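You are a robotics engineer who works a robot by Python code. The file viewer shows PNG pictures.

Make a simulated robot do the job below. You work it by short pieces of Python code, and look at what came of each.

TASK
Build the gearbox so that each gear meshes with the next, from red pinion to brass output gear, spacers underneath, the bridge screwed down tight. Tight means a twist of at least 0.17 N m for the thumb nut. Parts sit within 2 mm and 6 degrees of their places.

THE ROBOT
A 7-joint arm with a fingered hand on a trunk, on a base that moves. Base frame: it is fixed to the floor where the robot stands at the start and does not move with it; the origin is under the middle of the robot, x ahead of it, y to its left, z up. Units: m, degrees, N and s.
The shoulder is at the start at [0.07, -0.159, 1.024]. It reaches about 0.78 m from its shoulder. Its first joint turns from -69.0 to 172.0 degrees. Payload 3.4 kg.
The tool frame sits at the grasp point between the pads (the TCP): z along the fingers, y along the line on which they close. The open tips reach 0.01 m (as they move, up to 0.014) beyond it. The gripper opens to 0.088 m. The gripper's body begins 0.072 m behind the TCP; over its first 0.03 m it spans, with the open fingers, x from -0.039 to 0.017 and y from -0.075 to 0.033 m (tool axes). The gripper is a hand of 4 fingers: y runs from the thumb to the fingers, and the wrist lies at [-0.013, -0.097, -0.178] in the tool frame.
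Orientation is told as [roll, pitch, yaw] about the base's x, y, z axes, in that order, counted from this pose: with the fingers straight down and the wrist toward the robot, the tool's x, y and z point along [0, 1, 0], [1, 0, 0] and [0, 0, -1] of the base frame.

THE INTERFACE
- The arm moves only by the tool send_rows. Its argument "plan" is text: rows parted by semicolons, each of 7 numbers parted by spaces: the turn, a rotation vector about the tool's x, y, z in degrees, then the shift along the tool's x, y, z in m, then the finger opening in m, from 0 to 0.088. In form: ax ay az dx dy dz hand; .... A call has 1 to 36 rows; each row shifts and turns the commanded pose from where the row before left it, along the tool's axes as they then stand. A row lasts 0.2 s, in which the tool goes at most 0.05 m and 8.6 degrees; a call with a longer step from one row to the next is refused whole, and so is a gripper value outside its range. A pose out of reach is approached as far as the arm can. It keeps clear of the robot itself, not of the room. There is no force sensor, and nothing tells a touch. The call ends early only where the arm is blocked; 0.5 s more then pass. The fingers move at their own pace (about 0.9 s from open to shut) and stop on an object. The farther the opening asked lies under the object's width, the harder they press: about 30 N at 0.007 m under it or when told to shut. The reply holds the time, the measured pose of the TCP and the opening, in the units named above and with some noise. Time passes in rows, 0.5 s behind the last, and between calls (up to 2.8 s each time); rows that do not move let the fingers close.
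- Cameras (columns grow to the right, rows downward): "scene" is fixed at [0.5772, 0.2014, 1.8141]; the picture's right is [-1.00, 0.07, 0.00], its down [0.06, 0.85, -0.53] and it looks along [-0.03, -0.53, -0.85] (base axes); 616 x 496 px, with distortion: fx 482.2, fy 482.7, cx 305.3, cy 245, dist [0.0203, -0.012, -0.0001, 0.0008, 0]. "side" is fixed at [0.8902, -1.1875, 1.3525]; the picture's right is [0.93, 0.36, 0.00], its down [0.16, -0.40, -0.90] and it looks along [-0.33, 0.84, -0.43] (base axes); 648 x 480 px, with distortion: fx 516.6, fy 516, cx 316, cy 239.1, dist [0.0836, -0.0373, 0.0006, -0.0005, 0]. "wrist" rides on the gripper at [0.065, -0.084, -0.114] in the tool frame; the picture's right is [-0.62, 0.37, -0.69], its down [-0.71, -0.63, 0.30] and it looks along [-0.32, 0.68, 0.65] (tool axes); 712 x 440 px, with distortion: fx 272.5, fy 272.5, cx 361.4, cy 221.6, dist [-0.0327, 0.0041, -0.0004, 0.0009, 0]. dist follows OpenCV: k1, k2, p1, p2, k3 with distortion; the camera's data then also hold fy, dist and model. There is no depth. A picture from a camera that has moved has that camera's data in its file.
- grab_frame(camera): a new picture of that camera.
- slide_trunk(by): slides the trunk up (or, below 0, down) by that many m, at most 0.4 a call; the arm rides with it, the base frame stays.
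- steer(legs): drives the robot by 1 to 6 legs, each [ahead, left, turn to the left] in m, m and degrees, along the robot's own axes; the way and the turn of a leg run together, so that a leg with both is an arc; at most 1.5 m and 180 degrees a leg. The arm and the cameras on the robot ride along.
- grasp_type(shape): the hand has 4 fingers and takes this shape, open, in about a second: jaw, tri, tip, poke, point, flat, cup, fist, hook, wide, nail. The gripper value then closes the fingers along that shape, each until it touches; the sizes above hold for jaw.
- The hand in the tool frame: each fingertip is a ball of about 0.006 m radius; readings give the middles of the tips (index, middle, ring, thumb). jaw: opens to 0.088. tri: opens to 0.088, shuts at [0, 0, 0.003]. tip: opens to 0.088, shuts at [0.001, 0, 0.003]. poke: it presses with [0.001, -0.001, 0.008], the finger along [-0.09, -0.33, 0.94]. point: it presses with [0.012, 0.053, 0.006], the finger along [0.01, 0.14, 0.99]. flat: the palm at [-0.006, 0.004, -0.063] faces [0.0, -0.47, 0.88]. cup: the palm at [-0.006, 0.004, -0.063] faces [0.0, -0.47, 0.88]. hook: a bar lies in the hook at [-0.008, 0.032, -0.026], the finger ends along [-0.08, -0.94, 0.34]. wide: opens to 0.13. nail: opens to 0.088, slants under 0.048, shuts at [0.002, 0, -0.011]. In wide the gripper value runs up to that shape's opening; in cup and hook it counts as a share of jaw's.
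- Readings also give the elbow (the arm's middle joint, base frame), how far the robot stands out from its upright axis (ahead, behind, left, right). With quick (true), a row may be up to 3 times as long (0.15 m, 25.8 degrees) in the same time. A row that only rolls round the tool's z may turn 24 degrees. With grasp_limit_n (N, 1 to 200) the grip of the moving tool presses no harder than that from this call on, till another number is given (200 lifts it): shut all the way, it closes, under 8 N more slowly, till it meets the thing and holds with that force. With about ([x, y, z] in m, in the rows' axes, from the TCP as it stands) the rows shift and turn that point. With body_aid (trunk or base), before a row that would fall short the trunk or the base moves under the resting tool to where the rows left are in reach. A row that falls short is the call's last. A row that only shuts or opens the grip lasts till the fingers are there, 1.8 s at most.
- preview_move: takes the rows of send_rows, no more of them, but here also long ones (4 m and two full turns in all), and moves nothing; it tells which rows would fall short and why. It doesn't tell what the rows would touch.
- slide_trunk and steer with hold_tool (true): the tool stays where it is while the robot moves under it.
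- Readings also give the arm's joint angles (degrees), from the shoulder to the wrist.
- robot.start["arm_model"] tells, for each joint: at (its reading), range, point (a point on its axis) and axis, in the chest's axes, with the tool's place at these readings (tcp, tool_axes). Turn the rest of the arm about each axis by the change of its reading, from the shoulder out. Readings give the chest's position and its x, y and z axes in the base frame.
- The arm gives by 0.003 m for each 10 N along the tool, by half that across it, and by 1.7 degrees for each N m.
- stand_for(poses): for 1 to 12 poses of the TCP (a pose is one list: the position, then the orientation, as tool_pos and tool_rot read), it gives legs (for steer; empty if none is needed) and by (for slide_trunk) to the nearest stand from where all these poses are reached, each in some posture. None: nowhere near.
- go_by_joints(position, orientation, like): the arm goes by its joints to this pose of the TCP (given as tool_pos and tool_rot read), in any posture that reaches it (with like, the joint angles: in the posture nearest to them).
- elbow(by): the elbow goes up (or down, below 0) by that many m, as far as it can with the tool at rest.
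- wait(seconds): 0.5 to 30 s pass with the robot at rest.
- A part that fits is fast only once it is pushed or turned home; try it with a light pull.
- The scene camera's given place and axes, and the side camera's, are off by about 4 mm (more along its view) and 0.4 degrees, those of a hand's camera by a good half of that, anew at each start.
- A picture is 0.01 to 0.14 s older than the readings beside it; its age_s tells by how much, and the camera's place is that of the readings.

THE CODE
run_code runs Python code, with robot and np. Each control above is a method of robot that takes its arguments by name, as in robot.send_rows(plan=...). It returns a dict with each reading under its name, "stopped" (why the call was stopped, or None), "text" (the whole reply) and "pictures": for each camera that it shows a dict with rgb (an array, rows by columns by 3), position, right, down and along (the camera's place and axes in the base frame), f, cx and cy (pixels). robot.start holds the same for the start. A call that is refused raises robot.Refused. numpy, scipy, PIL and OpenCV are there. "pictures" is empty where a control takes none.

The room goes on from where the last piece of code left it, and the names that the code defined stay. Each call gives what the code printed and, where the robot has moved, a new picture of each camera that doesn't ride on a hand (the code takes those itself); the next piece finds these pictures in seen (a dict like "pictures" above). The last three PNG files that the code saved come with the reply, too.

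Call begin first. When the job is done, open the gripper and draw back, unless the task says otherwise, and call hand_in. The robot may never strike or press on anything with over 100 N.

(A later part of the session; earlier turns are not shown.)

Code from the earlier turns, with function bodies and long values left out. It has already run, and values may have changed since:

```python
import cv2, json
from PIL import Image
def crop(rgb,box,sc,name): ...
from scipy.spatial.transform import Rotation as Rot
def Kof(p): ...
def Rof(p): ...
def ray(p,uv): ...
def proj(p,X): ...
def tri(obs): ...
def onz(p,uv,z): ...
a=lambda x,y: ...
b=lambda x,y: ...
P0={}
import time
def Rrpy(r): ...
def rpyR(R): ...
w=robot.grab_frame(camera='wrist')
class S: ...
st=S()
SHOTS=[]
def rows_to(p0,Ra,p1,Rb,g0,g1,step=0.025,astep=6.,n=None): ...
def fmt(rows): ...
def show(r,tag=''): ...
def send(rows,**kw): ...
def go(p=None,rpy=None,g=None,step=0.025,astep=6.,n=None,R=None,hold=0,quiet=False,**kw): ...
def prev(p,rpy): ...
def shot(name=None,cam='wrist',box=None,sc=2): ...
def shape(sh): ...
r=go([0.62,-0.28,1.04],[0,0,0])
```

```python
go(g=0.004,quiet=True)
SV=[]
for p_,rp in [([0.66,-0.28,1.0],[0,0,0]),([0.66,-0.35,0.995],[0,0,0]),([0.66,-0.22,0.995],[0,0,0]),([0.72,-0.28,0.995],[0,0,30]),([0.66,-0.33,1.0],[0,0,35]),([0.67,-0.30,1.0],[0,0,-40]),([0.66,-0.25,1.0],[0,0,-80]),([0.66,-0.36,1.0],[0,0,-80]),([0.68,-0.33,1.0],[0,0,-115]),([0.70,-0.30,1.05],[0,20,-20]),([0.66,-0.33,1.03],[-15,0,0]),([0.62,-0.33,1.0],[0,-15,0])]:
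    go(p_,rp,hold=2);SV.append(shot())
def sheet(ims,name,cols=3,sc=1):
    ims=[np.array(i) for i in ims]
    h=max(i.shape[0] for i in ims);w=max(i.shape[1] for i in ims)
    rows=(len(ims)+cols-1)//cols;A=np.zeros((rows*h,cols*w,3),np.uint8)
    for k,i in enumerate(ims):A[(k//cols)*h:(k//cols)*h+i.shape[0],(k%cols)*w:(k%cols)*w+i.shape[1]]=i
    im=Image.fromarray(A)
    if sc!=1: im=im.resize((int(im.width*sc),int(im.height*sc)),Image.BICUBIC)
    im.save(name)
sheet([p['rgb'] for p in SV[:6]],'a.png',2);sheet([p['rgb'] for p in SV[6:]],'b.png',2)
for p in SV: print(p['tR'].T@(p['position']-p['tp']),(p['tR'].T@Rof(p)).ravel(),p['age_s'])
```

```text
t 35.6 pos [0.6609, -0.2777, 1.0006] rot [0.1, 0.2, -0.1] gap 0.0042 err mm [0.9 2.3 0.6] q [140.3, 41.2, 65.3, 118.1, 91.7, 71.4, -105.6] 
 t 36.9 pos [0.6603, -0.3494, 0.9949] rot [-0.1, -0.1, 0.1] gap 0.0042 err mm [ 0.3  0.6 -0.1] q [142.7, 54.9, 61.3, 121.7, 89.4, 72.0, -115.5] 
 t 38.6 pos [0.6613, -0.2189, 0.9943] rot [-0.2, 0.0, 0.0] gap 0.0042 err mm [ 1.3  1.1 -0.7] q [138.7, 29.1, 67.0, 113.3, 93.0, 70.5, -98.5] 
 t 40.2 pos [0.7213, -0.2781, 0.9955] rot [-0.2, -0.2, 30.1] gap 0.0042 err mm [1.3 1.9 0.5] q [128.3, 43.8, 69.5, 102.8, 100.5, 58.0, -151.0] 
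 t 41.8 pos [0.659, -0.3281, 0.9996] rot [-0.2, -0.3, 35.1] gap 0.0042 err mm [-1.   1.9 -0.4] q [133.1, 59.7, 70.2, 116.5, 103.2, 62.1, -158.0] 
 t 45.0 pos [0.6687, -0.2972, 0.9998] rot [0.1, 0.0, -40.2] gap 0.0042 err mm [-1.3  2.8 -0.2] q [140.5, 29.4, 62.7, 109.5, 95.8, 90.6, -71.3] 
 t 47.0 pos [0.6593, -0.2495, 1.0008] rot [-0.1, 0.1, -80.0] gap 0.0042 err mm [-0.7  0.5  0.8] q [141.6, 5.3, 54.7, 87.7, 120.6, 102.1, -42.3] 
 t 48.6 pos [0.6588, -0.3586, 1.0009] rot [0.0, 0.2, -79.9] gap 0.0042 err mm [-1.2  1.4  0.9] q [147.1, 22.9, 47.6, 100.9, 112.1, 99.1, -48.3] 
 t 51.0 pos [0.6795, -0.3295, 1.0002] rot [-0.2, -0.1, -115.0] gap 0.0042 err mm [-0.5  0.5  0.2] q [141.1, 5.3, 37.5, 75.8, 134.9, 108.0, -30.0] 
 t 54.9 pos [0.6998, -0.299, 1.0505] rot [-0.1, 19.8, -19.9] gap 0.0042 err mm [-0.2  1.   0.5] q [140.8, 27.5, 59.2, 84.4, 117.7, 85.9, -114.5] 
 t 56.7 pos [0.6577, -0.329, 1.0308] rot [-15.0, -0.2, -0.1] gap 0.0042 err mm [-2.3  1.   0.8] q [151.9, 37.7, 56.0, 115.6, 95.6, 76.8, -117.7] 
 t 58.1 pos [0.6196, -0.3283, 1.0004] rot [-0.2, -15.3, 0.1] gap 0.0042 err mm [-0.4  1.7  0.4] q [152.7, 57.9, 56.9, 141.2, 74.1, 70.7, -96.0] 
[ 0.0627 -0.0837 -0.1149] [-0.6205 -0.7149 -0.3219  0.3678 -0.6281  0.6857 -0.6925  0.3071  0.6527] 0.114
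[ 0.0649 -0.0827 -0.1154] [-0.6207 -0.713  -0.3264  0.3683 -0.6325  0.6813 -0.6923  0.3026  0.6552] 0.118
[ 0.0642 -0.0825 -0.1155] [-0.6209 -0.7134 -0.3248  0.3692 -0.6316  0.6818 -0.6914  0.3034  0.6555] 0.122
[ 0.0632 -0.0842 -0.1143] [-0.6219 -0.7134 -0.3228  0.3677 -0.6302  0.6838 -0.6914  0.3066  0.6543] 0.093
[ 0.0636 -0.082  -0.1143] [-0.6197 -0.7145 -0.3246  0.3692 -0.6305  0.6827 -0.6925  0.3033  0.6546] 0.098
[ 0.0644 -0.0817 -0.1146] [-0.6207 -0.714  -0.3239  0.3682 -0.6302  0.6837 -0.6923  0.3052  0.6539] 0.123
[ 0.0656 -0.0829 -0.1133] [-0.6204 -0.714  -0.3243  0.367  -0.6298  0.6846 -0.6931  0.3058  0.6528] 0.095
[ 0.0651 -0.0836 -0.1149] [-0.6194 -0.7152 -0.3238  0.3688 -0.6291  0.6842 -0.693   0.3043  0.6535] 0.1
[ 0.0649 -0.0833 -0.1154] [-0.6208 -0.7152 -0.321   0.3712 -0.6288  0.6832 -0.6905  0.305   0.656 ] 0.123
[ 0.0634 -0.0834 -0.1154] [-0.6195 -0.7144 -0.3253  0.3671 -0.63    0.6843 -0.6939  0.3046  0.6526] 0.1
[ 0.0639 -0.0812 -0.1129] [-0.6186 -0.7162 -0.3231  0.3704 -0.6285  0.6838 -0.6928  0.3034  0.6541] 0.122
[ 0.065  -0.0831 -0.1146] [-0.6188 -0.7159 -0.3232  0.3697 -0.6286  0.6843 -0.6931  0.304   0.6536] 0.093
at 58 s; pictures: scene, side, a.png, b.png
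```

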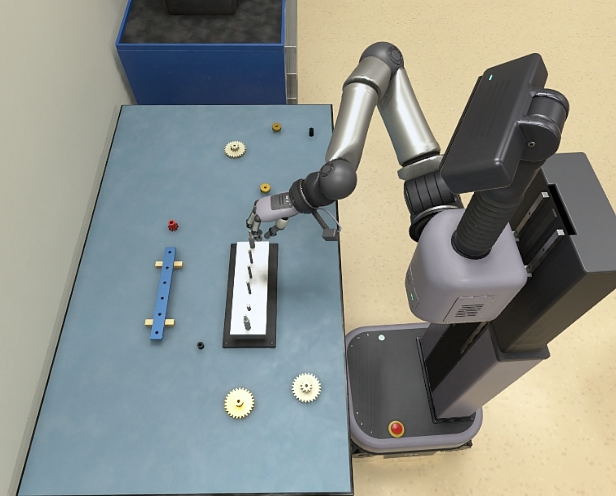

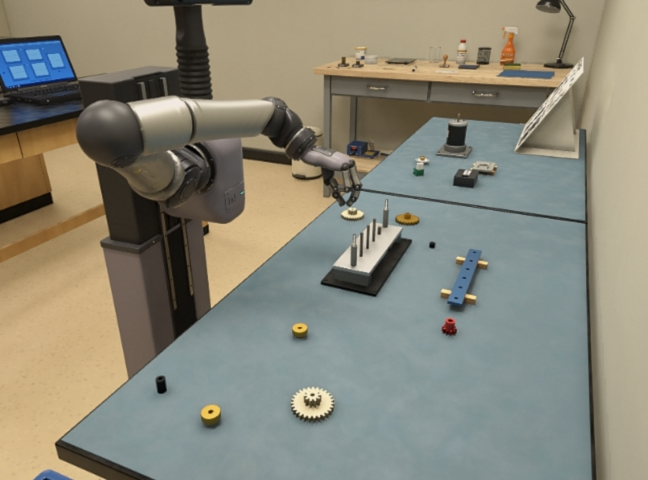

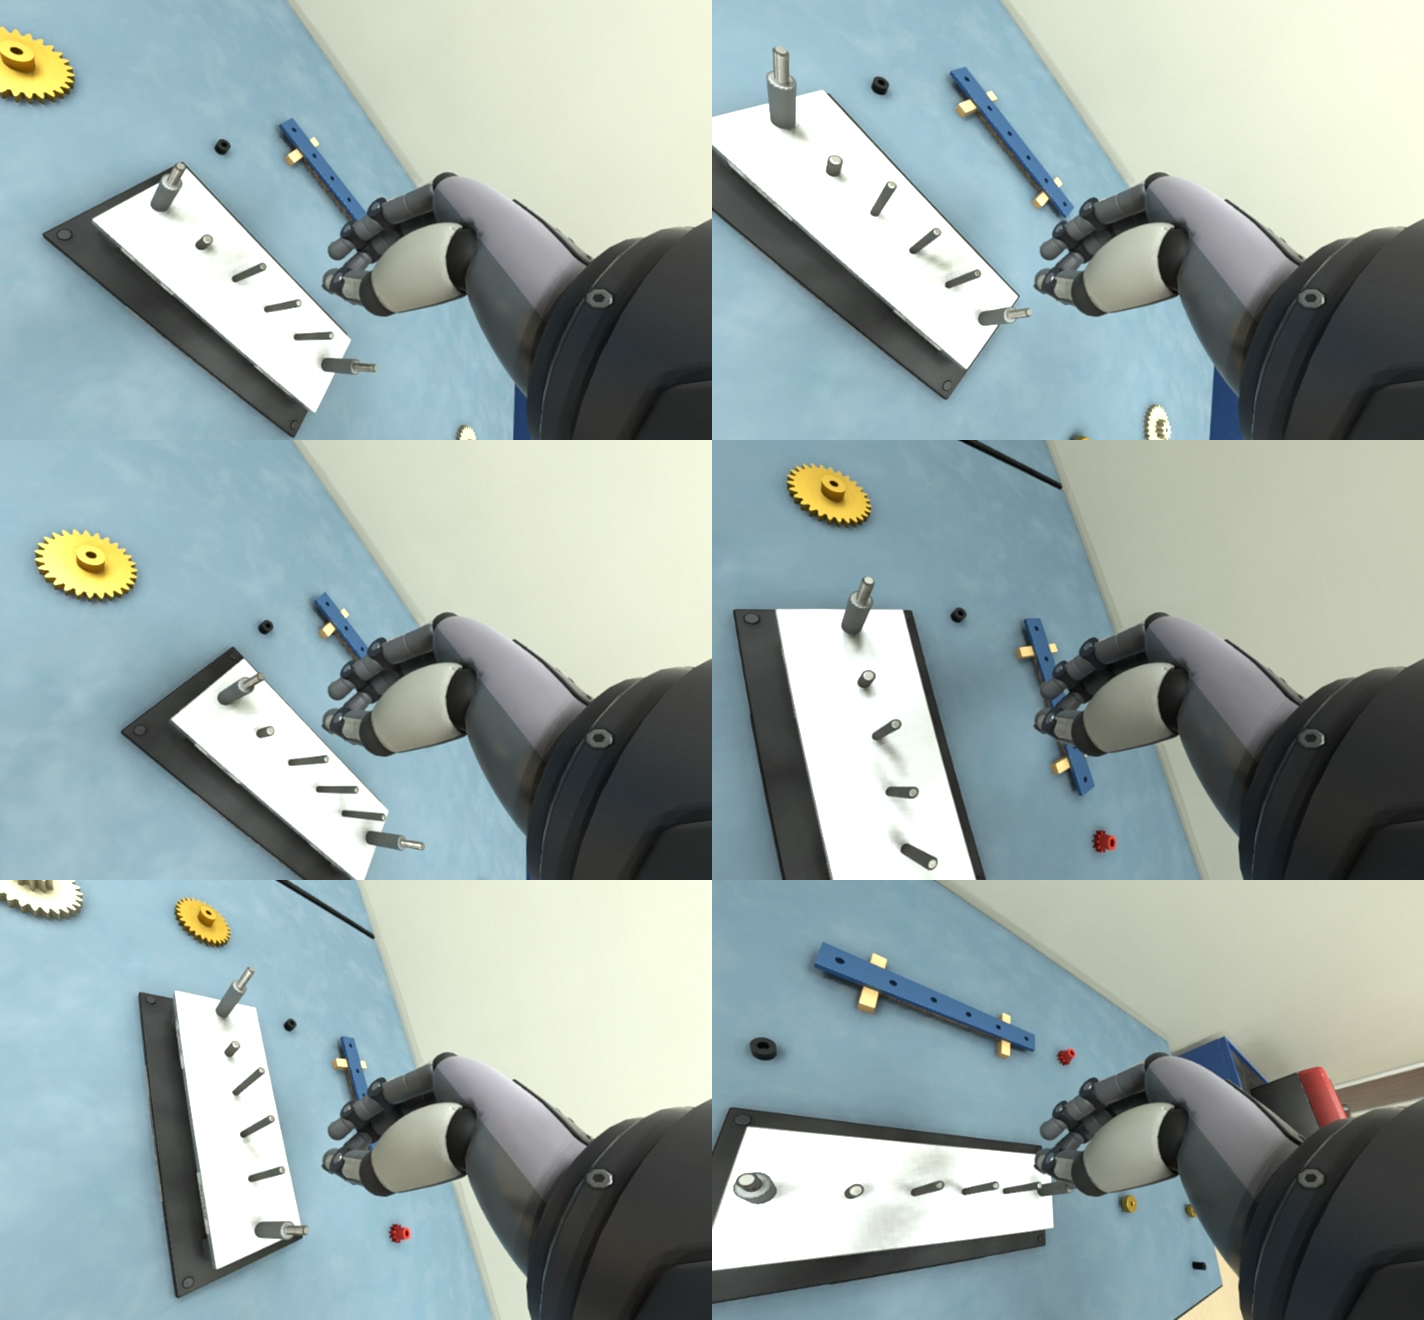

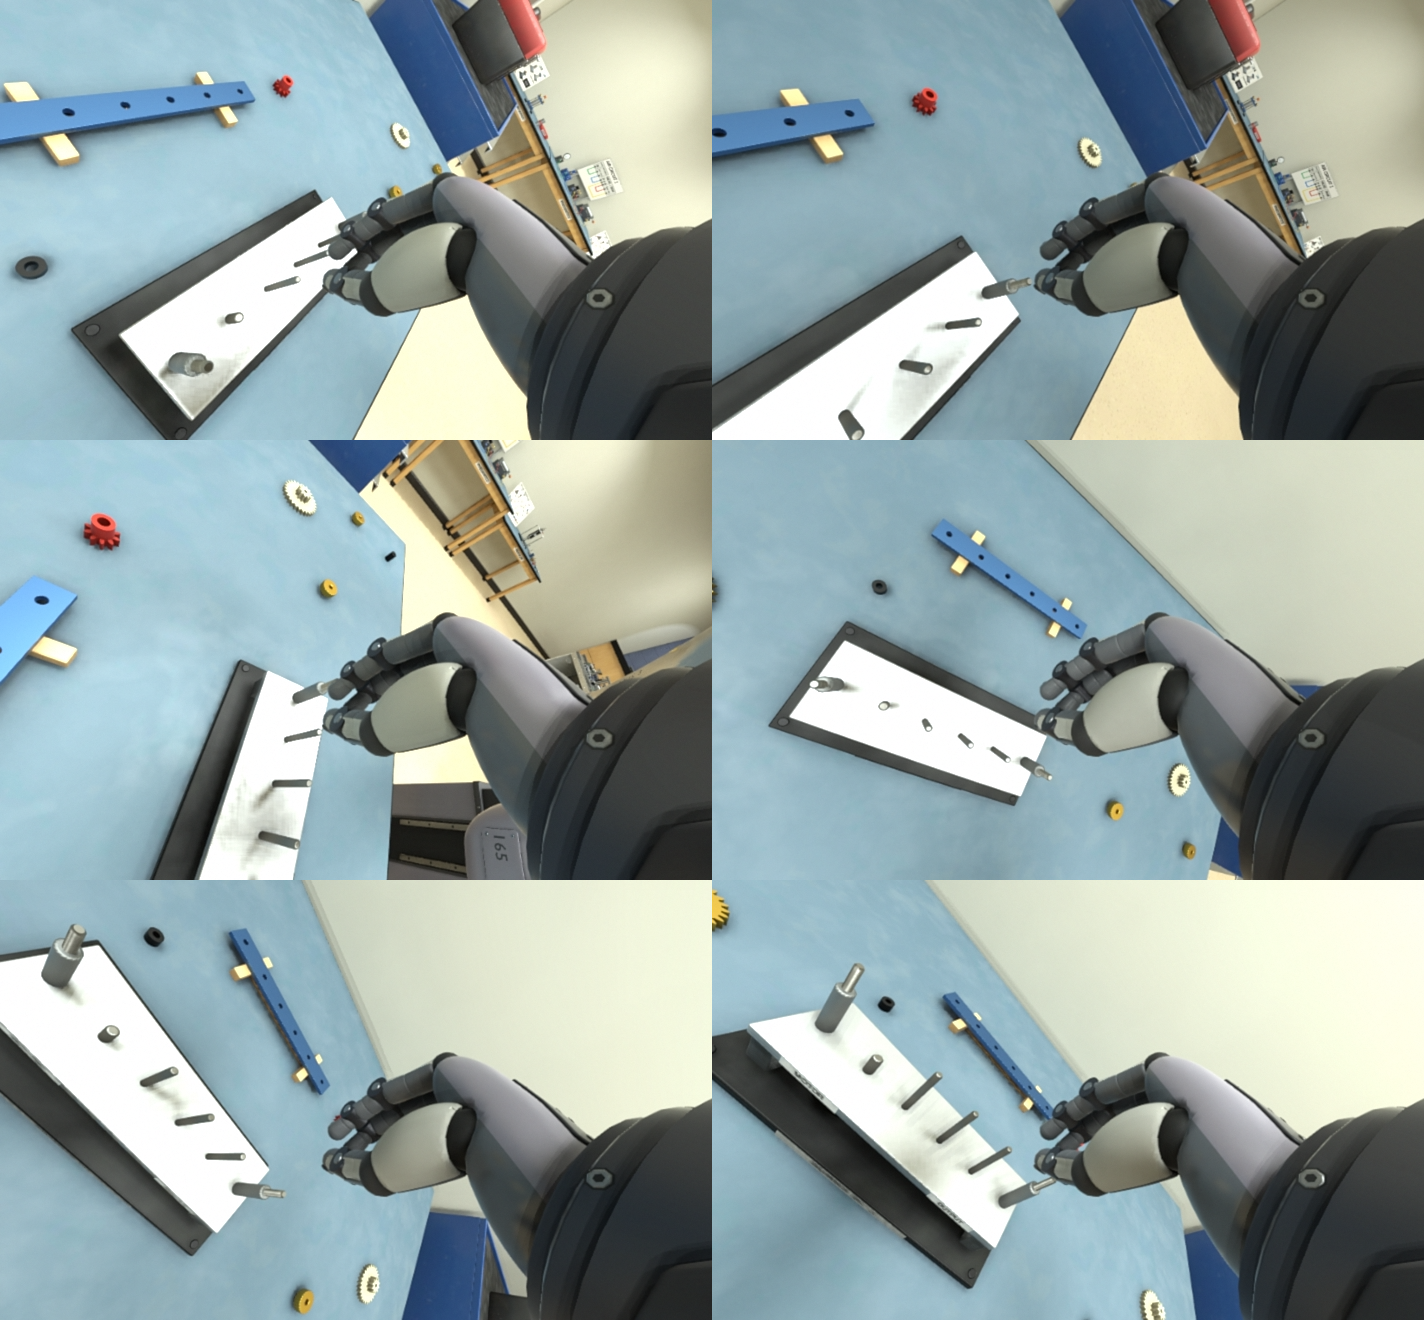

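```python
def cr(p,c,h=20,sc=10):
    x,y=int(round(c[0])),int(round(c[1]))
    return Image.fromarray(p['rgb']).crop((x-h,y-h,x+h,y+h)).resize((2*h*sc,2*h*sc),Image.BICUBIC)
sheet([cr(p,proj(p,P0['mtop']+[0,0,-0.003])[0],18,9) for p in SV],'a.png',4)
sheet([cr(SV[8],(101,90),25,10),cr(SV[7],(214,100),25,10),cr(SV[3],(391,400),25,10),cr(SV[11],(97,200),25,10),cr(SV[11],(238,330),25,10),cr(SV[11],(155,285),50,5)],'b.png',3)
for p in SV: print(p['cR'].T@(p['position']-p['cp']),np.degrees(Rot.from_matrix(p['cR'].T@Rof(p)).as_rotvec()))
```

```text
[ 0.0649 -0.0823 -0.1159] [-44.7457  43.7264 128.5814]
[ 0.0656 -0.0827 -0.115 ] [-45.1413  43.6022 128.4311]
[ 0.0657 -0.0812 -0.1146] [-45.1423  43.4592 128.4556]
[ 0.0645 -0.0826 -0.1143] [-45.1123  43.9699 128.3077]
[ 0.066  -0.0824 -0.1132] [-45.2821  43.8876 128.1978]
[ 0.0658 -0.0843 -0.1145] [-44.9499  43.7395 128.724 ]
[ 0.0652 -0.0834 -0.1141] [-45.0797  43.6646 128.4363]
[ 0.064  -0.0849 -0.1161] [-44.834   43.5188 128.3411]
[ 0.0647 -0.0838 -0.1152] [-44.9679  43.7011 128.3001]
[ 0.0644 -0.0845 -0.1152] [-45.287   43.9568 128.2327]
[ 0.0649 -0.0837 -0.1137] [-45.0942  43.8272 128.4161]
[ 0.0669 -0.0841 -0.1145] [-45.2331  44.0122 128.0827]
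at 58 s; pictures: a.png, b.png
```

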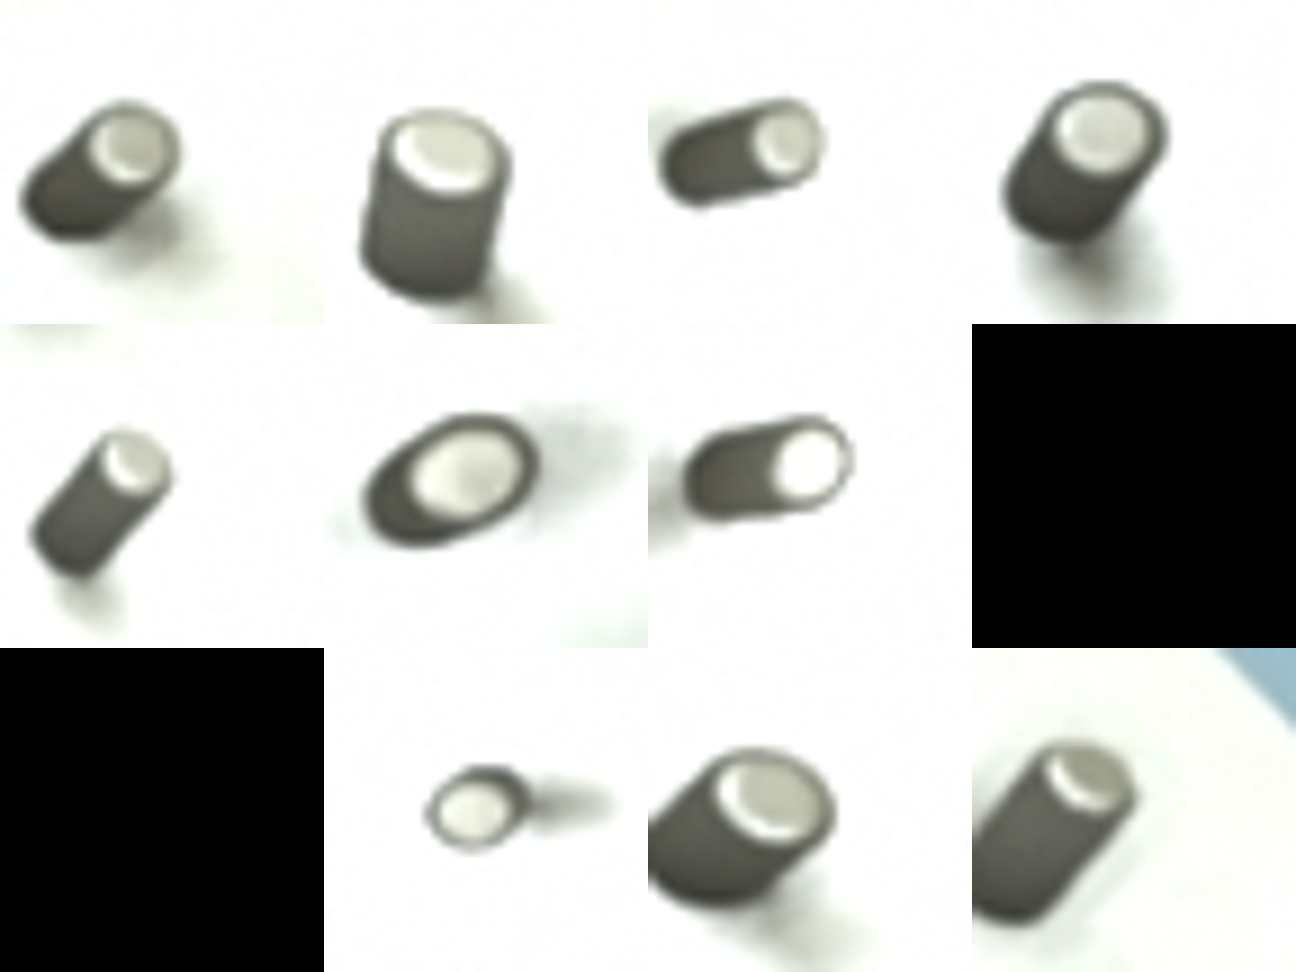

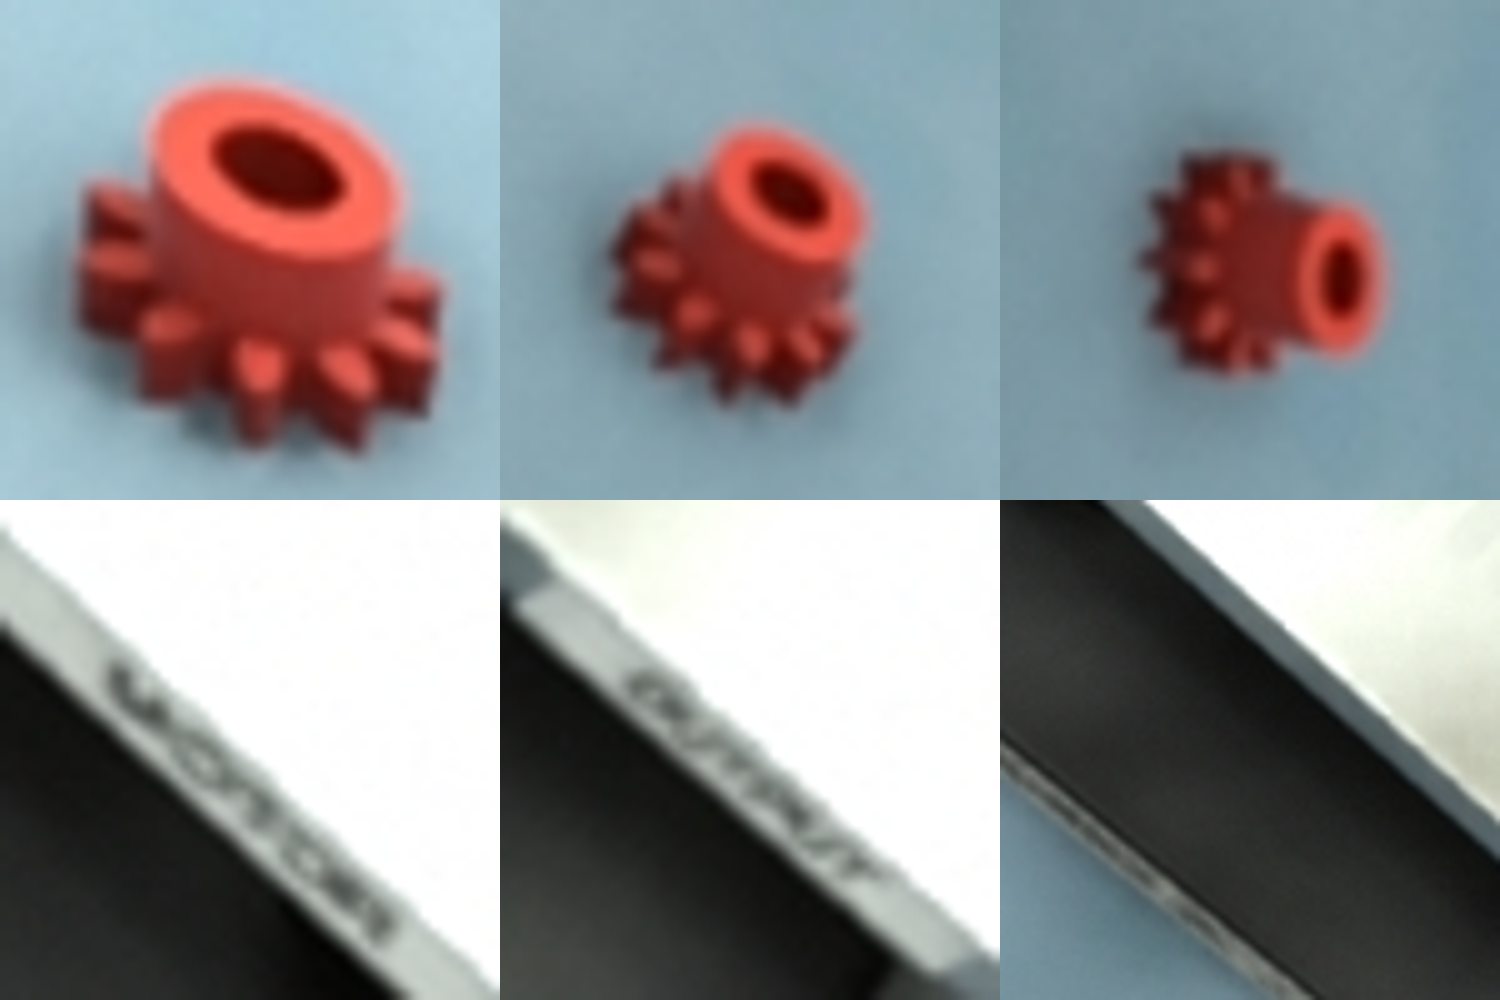

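```python
from scipy.optimize import least_squares
from scipy.ndimage import map_coordinates, gaussian_filter
def fproj(p,C,Rc,X):
    Xc=(X-C)@Rc; z=np.maximum(Xc[:,2],1e-3); x=Xc[:,0]/z;y=Xc[:,1]/z
    k1,k2,p1,p2,k3=p['dist'];r2=x*x+y*y;d=1+k1*r2+k2*r2*r2
    return np.stack([p['f']*(x*d+2*p1*x*y+p2*(r2+2*x*x))+p['cx'],p['fy']*(y*d+p1*(r2+2*y*y)+2*p2*x*y)+p['cy']],1)
def gray(p):
    if 'g' not in p: p['g']=p['rgb'].astype(float)@[0.4,0.4,0.2]
    return p['g']
def find_edges(img,uv,nrm,pol,rng,thr=8):
    # pol +1: brighter along the normal, -1 darker, 0 any
    t=np.arange(-rng-1,rng+1.01,0.25);tg=np.stack([-nrm[:,1],nrm[:,0]],1)
    prof=0
    for o in(-0.7,0,0.7):
        P=uv[:,None,:]+t[None,:,None]*nrm[:,None,:]+o*tg[:,None,:]
        prof=prof+map_coordinates(img,[P[...,1],P[...,0]],order=1,mode='nearest')/3
    g=(prof[:,6:]-prof[:,:-6])/1.5;tt=t[3:-3]
    g=np.where(pol[:,None]==0,np.abs(g),g*pol[:,None])
    k=np.argmax(g*np.exp(-0.5*(tt/(1.5*rng))**2),1);ok=(k>0)&(k<len(tt)-1);k=np.clip(k,1,len(tt)-2);i=np.arange(len(k))
    gm=g[i,k]
    w=np.clip(g-0.5*gm[:,None],0,None)*(np.abs(tt[None]-tt[k][:,None])<=1.5)
    off=(w*tt).sum(1)/(w.sum(1)+1e-9)
    return uv+off[:,None]*nrm, ok&(gm>thr),gm
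def Rz(a): c,s_=np.cos(a),np.sin(a);return np.array([[c,-s_,0],[s_,c,0],[0,0,1]])
# box frame: origin plate top at mid between posts, y along row (towards motor), params in mm
GB=dict(x=659,y=-276,z=893,yaw=-2.8,xa=-35.5,xb=35.5,ya=-111,yb=111,y0=97,y1=56.5,y2=19,y3=-18.5,y4=-56,y5=-97,rs=2.5,rm=4,rp=6,rt=3,hs=49,hm=16,hp=42,ht=62,bias=0,
        bxa=-54,bxb=54,bya=-126,byb=126,bz=-32,cs=0.7,cm=0.8)
def cyl_sil(c,r,z0,z1,Cl,n):
    d=Cl[:2]-c;D=np.linalg.norm(d);a=np.arctan2(d[1],d[0]);b=np.arccos(min(r/D,1));out=[]
    for sg in(-1,1):
        nv=np.array([np.cos(a+sg*b),np.sin(a+sg*b),0]);X=np.zeros((n,3));X[:,:2]=c+r*nv[:2];X[:,2]=np.linspace(z0,z1,n)
        out.append((X,np.tile([0,0,1.],(n,1)),np.tile(nv,(n,1))))
    return out
def arc(c,r,z,Cl,a0,a1,n):
    d=Cl[:2]-c;a=np.arctan2(d[1],d[0])+np.radians(np.linspace(a0,a1,n))
    N=np.stack([np.cos(a),np.sin(a),0*a],1);X=r*N+[c[0],c[1],z]
    return (X,np.stack([-np.sin(a),np.cos(a),0*a],1),N)
def seg(A,B,N,n):
    A=np.array(A,float);B=np.array(B,float);t=np.linspace(0.04,0.96,n)[:,None]
    return (A+t*(B-A),np.tile((B-A)/np.linalg.norm(B-A),(n,1)),np.tile(N,(n,1)).astype(float))
def box_model(G,C,use=None):
    Rb=Rz(np.radians(G['yaw']));O=np.array([G['x'],G['y'],G['z']]);Cl=Rb.T@(C*1000-O);L=[]
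    add=lambda e,pol,tag,b:L.append((e,pol,tag,b))
    xa,xb,ya,yb=G['xa'],G['xb'],G['ya'],G['yb']
    add(seg([xa,ya,0],[xa,yb,0],[-1,0,0],40),-1,'pl',1);add(seg([xb,ya,0],[xb,yb,0],[1,0,0],40),-1,'pl',1)
    add(seg([xa,ya,0],[xb,ya,0],[0,-1,0],16),-1,'pl',1);add(seg([xa,yb,0],[xb,yb,0],[0,1,0],16),-1,'pl',1)
    for i in (1,2,3,4):
        c=np.array([0,G['y%d'%i]]);r,h,ch=(G['rm'],G['hm'],G['cm']) if i==1 else (G['rs'],G['hs'],G['cs'])
        for e in cyl_sil(c,r,2,h-3,Cl,4 if i==1 else 10):add(e,1,'s%d'%i,-1)
        add(arc(c,r,0,Cl,-60,60,5),1,'b%d'%i,-1)
        add(arc(c,r-ch,h,Cl,-150,180,12),-1,'t%d'%i,0)
    for i in(0,5):
        c=np.array([0,G['y%d'%i]])
        for e in cyl_sil(c,G['rp'],2,G['hp']-4,Cl,10):add(e,1,'s%d'%i,-1)
        add(arc(c,G['rp'],0,Cl,-60,60,7),1,'b%d'%i,-1)
    if use: L=[l for l in L if use(l[2])]
    X=np.concatenate([l[0][0] for l in L]);T=np.concatenate([l[0][1] for l in L]);N=np.concatenate([l[0][2] for l in L])
    pol=np.concatenate([np.full(len(l[0][0]),l[1]) for l in L]);bi=np.concatenate([np.full(len(l[0][0]),l[3]) for l in L]);tag=np.concatenate([np.full(len(l[0][0]),l[2]) for l in L])
    return (X@Rb.T+O)/1000,T@Rb.T,N@Rb.T,pol,bi,tag
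def normals(p,C,Rc,X,T,N):
    uv=fproj(p,C,Rc,X);t=fproj(p,C,Rc,X+1e-4*T)-uv;t/=np.linalg.norm(t,axis=1)[:,None]+1e-12
    n=np.stack([-t[:,1],t[:,0]],1);sg=np.sign(((fproj(p,C,Rc,X+1e-4*N)-uv)*n).sum(1));return uv,n*sg[:,None]
HAND=np.array([(318,292),(322,262),(324,240),(365,195),(440,168),(712,220),(712,440),(520,440),(465,310),(385,322)],np.float32)
def inpoly(uv,poly): return np.array([cv2.pointPolygonTest(poly,(float(u),float(v)),False)>=0 for u,v in uv])
def inimg(p,uv,m=5): h,w=p['rgb'].shape[:2];return (uv[:,0]>m)&(uv[:,0]<w-m)&(uv[:,1]>m)&(uv[:,1]<h-m)
def campose(p,d): return p['position']+d[:3]/1000, Rot.from_rotvec(np.radians(d[3:6])).as_matrix()@Rof(p)
def overlay(p,uvs,name=None,box=None,sc=3,cols=((255,0,0),(0,255,0),(255,0,255),(0,255,255)),rad=1):
    box=box or (0,0,p['rgb'].shape[1],p['rgb'].shape[0]);box=tuple(int(v) for v in box)
    im=Image.fromarray(p['rgb']).crop(box);im=np.array(im.resize((im.width*sc,im.height*sc),Image.BICUBIC))
    for k,uv in enumerate(uvs):
        for u,v in uv:
            if abs(u)<3000 and abs(v)<3000: cv2.circle(im,(int(round((u-box[0]+.5)*sc-.5)),int(round((v-box[1]+.5)*sc-.5))),rad,cols[k%len(cols)],-1)
    if name: Image.fromarray(im).save(name)
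    return im
ims=[]
for p in SV[:4]:
    X,T,N,pol,bi,tag=box_model(GB,p['position']);ims.append(overlay(p,[fproj(p,p['position'],Rof(p),X)],box=(0,40,400,440),sc=2))
sheet(ims,'a.png',2)
```

```text
at 58 s; pictures: a.png
```

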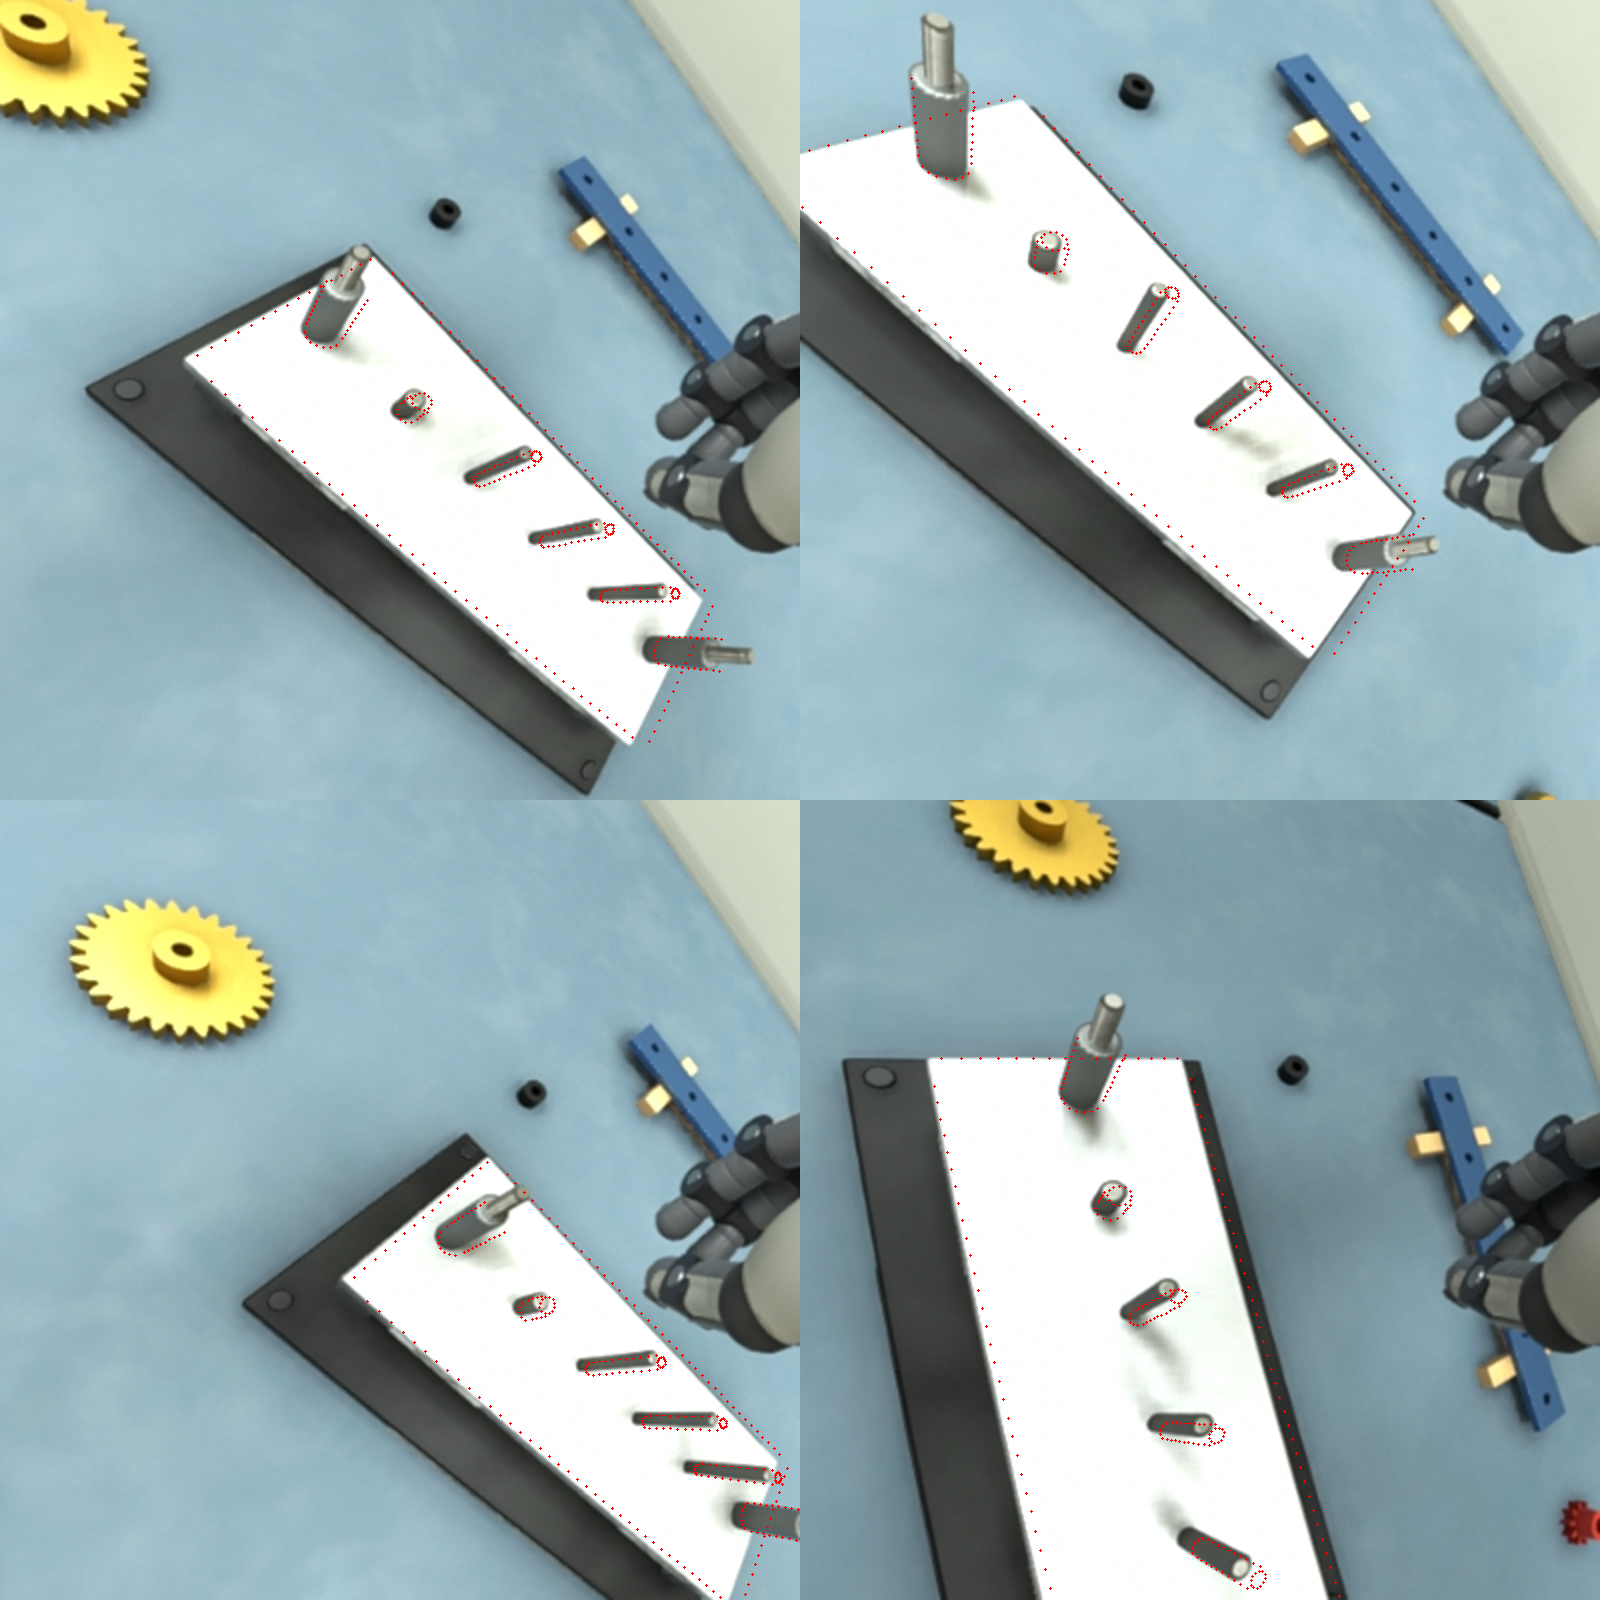

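```python
def pose_he(p,he,d):
    Rc=Rof(p);C=p['position']+Rc@he[:3]/1000;Rc=Rc@Rot.from_rotvec(np.radians(he[3:])).as_matrix()
    return C+d[:3]/1000,Rot.from_rotvec(np.radians(d[3:6])).as_matrix()@Rc
def BA(views,G,keys,he,D,sched,use=None):
    G=dict(G)
    for rng in sched:
        M=[]
        for p,d in zip(views,D):
            C,Rc=pose_he(p,he,d);X,T,N,pol,bi,tag=box_model(G,C,use);uv,n=normals(p,C,Rc,X,T,N)
            e,ok,gm=find_edges(gray(p),uv,n,pol,rng,thr=15);ok&=inimg(p,uv)&~inpoly(uv,HAND)&(((X-C)@Rc)[:,2]>0.03)
            M.append((e,n,ok))
        def res(v):
            G2=dict(G);G2.update(zip(keys,v[:len(keys)]));h=v[len(keys):len(keys)+6];DD=v[len(keys)+6:].reshape(-1,6);out=[]
            for p,d,(e,n,ok) in zip(views,DD,M):
                C,Rc=pose_he(p,h,d);X,T,N,pol,bi,tag=box_model(G2,C,use)
                r_=((fproj(p,C,Rc,X)-e)*n).sum(1)+bi*G2['bias'];r_=r_[ok]/0.3
                out.append(np.sign(r_)*np.sqrt(2*np.log1p(r_**2/2))*0.6)
            out.append((DD/[.7,.7,.7,.15,.15,.15]).ravel());out.append(h/[2.5,2.5,2.5,.25,.25,.25])
            return np.concatenate(out)
        v0=np.r_[[G[k] for k in keys],he,D.ravel()]
        o=least_squares(res,v0,max_nfev=8,diff_step=None);v=o.x
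        G.update(zip(keys,v[:len(keys)]));he=v[len(keys):len(keys)+6];D=v[len(keys)+6:].reshape(-1,6)
        print(rng,o.cost,len(o.fun),np.median(np.abs(o.fun)))
    return G,he,D
t0=time.time()
G1,he,D=BA(SV,GB,['x','y','z','yaw'],np.zeros(6),np.zeros((len(SV),6)),[9,6],use=lambda t:t[0] in 'ps')
print(time.time()-t0)
keys=['x','y','z','yaw','xa','xb','ya','yb','y0','y1','y2','y3','y4','rs','rm','rp','hs','hm','bias','cs','cm']
G1,he,D=BA(SV,G1,keys,he,D,[4,2.5,2])
print(time.time()-t0)
print({k:round(v,2) for k,v in G1.items()});print(he);print(D)
ims=[]
for p,d in list(zip(SV,D))[:4]:
    C,Rc=pose_he(p,he,d);X,T,N,pol,bi,tag=box_model(G1,C);ims.append(overlay(p,[fproj(p,C,Rc,X)],box=(0,40,400,440),sc=2))
sheet(ims,'a.png',2)
```

```text
9 839.9826837503103 2324 0.6483442151527908
6 737.731734390006 2348 0.5797775949407749
43.40455746650696
4 353.751449610569 3191 0.27616989287887056
2.5 314.3167807061496 3202 0.26467796278715827
2 294.6179128657553 3187 0.26477901629404693
136.4264588356018
{'x': np.float64(656.78), 'y': np.float64(-273.16), 'z': np.float64(890.9), 'yaw': np.float64(-3.85), 'xa': np.float64(-35.28), 'xb': np.float64(35.06), 'ya': np.float64(-110.12), 'yb': np.float64(106.88), 'y0': np.float64(93.37), 'y1': np.float64(53.29), 'y2': np.float64(16.62), 'y3': np.float64(-20.06), 'y4': np.float64(-56.76), 'y5': -97, 'rs': np.float64(3.01), 'rm': np.float64(4.0), 'rp': np.float64(5.94), 'rt': 3, 'hs': np.float64(49.28), 'hm': np.float64(16.53), 'hp': 42, 'ht': 62, 'bias': np.float64(0.44), 'bxa': -54, 'bxb': 54, 'bya': -126, 'byb': 126, 'bz': -32, 'cs': np.float64(1.54), 'cm': np.float64(1.44)}
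[ 1.5509  2.1882 -0.1102 -0.1898 -0.0082  0.1684]
[[ 0.2113  0.0404  0.1329 -0.0156  0.0334  0.0273]
 [ 0.1733  0.0172  0.7399  0.0703  0.0405  0.0932]
 [-0.2971 -0.1859 -0.4935 -0.0841 -0.1113 -0.0015]
 [-0.2653  0.1341  0.2541  0.0593  0.188  -0.069 ]
 [-0.3636  0.3113  0.1468  0.1657  0.0441 -0.0129]
 [-0.109  -0.2181  0.1888 -0.0021  0.108   0.1356]
 [-0.4184  0.463  -0.4786 -0.0141  0.1177  0.0444]
 [ 1.2761  0.0083 -0.2814 -0.0631  0.1267 -0.035 ]
 [-0.3568  0.1176 -0.414   0.0091  0.1854 -0.1516]
 [ 0.2006  0.1947 -1.1426  0.1343 -0.0265 -0.0838]
 [-0.1319 -0.0161  1.8047  0.1219  0.0523 -0.0303]
 [ 0.0859 -0.8684 -0.4561 -0.0202 -0.0697 -0.0726]]
at 58 s; pictures: a.png
```

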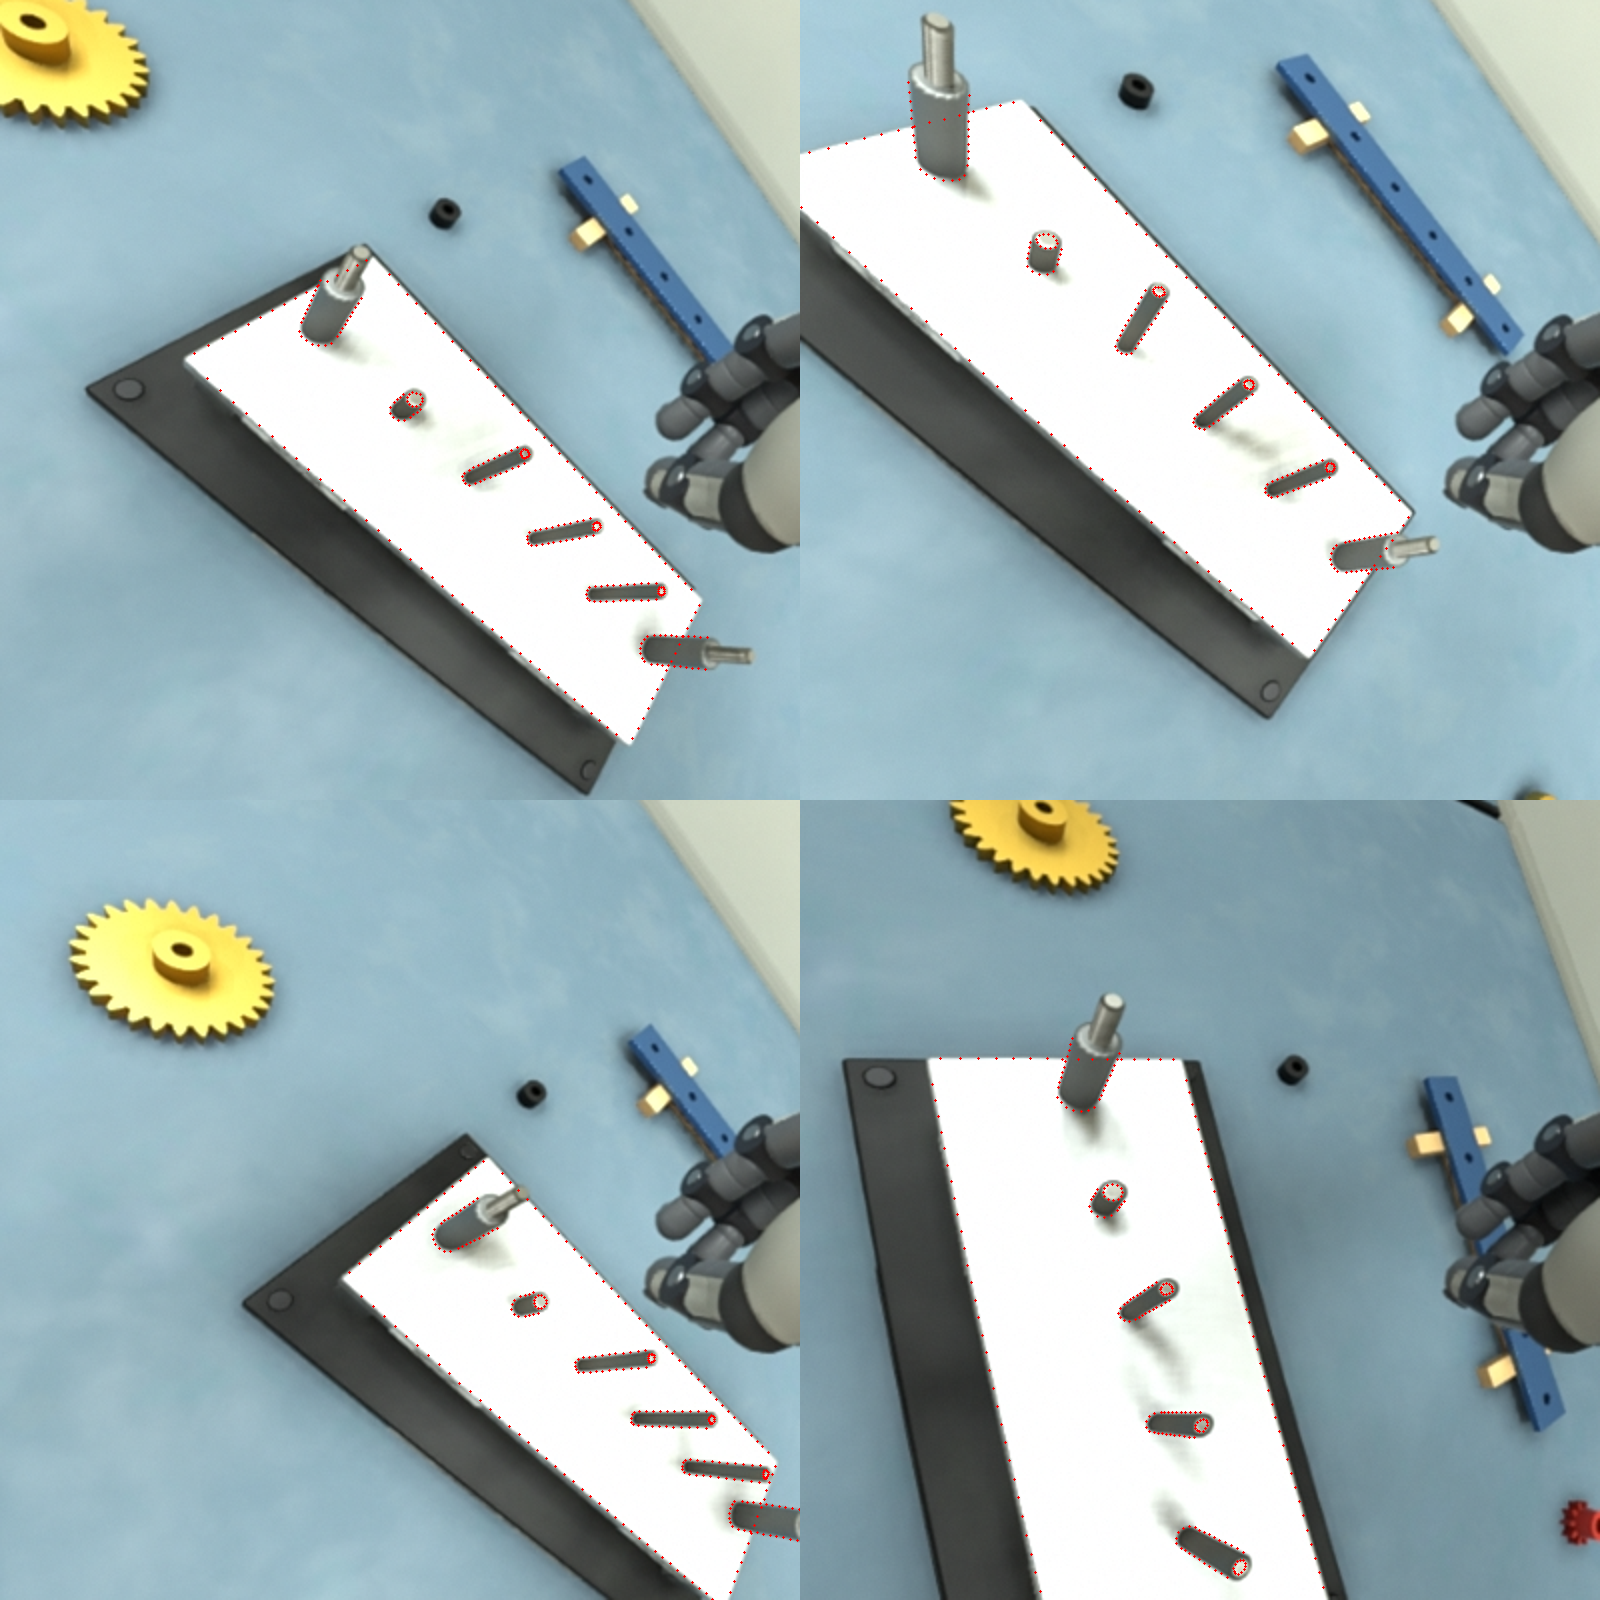

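```python
HE=he.copy();GB=G1
Cs=[];Rs=[]
for p,d in zip(SV,D):
    C,Rc=pose_he(p,he,d);Cs.append(p['tR'].T@(C-p['tp']));Rs.append(p['tR'].T@Rc)
CT=np.mean(Cs,0);RT=Rot.from_matrix(Rs).mean().as_matrix();print(CT,np.std(Cs,0))
for p,d in zip(SV,D):
    C,Rc=pose_he(p,he,d);Rt=Rc@RT.T;tp=C-Rt@CT
    print('vis-cmd',np.round((tp-p['cp'])*1000,2),np.round(np.degrees(Rot.from_matrix(Rt@p['cR'].T).as_rotvec()),2),' vis-read',np.round((tp-p['tp'])*1000,2),np.round(np.degrees(Rot.from_matrix(Rt@p['tR'].T).as_rotvec()),2))
def boxpt(i,z=0,x=0): return (Rz(np.radians(GB['yaw']))@[x,GB['y%d'%i],z]+[GB['x'],GB['y'],GB['z']])/1000
for i in range(6):print(boxpt(i))
```

```text
[ 0.0617 -0.0838 -0.1151] [0.0009 0.0008 0.0007]
vis-cmd [0.63 1.05 1.12] [0.16 0.08 0.01]  vis-read [-0.27 -1.25  0.52] [ 0.06 -0.12  0.11]
vis-cmd [0.26 1.26 1.14] [-0.09  0.06  0.03]  vis-read [-0.04  0.66  1.24] [ 0.01  0.16 -0.07]
vis-cmd [ 1.28  0.6  -0.21] [-0.28  0.01 -0.09]  vis-read [-0.02 -0.5   0.49] [-0.08  0.01 -0.09]
vis-cmd [-0.07  0.67  0.02] [ 0.11 -0.06 -0.01]  vis-read [-1.37 -1.23 -0.48] [ 0.18  0.21 -0.11]
vis-cmd [-0.45  2.36 -0.74] [ 0.1  -0.29  0.07]  vis-read [ 0.55  0.46 -0.34] [ 0.09  0.07 -0.03]
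vis-cmd [-0.4   2.04 -0.07] [ 0.08  0.01 -0.09]  vis-read [ 0.9  -0.76  0.13] [0.   0.08 0.11]
vis-cmd [ 0.    1.01 -0.75] [-0.04  0.21  0.01]  vis-read [ 0.7   0.51 -1.55] [-0.12  0.1   0.01]
vis-cmd [0.49 2.03 1.21] [0.1  0.2  0.11]  vis-read [1.69 0.63 0.31] [-0.1   0.17  0.01]
vis-cmd [-0.14  0.87  0.54] [ 0.04  0.26 -0.02]  vis-read [0.36 0.37 0.34] [ 0.05  0.04 -0.02]
vis-cmd [-0.42  0.49  0.25] [-0.14 -0.23  0.04]  vis-read [-0.22 -0.51 -0.25] [ 0.02 -0.08 -0.1 ]
vis-cmd [-0.86  0.44  0.76] [ 0.06 -0.08 -0.02]  vis-read [ 1.44 -0.56 -0.04] [0.06 0.12 0.08]
vis-cmd [-0.43  1.47  0.15] [-0.3  -0.38  0.06]  vis-read [-0.03 -0.23 -0.25] [-0.11 -0.08  0.02]
[ 0.663  -0.18    0.8909]
[ 0.6604 -0.22    0.8909]
[ 0.6579 -0.2566  0.8909]
[ 0.6554 -0.2932  0.8909]
[ 0.653  -0.3298  0.8909]
[ 0.6503 -0.3699  0.8909]
at 58 s; pictures: none, as the robot has not moved
```

```python
st.p=st.p+[0,0.0012,0.0003]
PV={}
def survey(name,xy,z,yaws,zt=1.0):
    PV.setdefault(name,[])
    go([st.p[0],st.p[1],max(zt,st.p[2])],[0,0,rpyR(st.R)[2]],quiet=True)
    go([xy[0],xy[1],zt],[0,0,yaws[0]],quiet=True)
    for y in yaws:
        go([xy[0],xy[1],z],[0,0,y],hold=2);PV[name].append(shot())
for nm,xy,z,ys in [('gW2',(0.552,-0.058),0.915,(0,-45,-80)),('brass',(0.683,-0.037),0.915,(-80,-40,10))]:
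    for y in ys: print(nm,y,prev([xy[0],xy[1],z],[0,0,y])[:150].split('\n')[0])
print(prev([0.763,-0.16,0.92],[0,0,-90])[:200])
```

```text
gW2 0 every row is in reach
gW2 -45 every row is in reach
gW2 -80 would fall short: row 10 (row 10: the arm would meet the robot's body; short by 0.019 m and 5.0 degrees; the last pose is in reach with the trunk move
brass -80 would fall short: row 9, 10 (row 9: the arm would meet the robot's body; short by 0.03 m and 8.0 degrees; no clear posture reaches the last pose from 
brass -40 every row is in reach
brass 10 every row is in reach
would fall short: row 11 (row 11: joint 2 at its end (1 is at the shoulder); short by 0.007 m and 3.0 degrees; no clear posture reaches the last pose from here; it does with the base 0.1 m ahead and 0
at 58 s; pictures: scene, side
```

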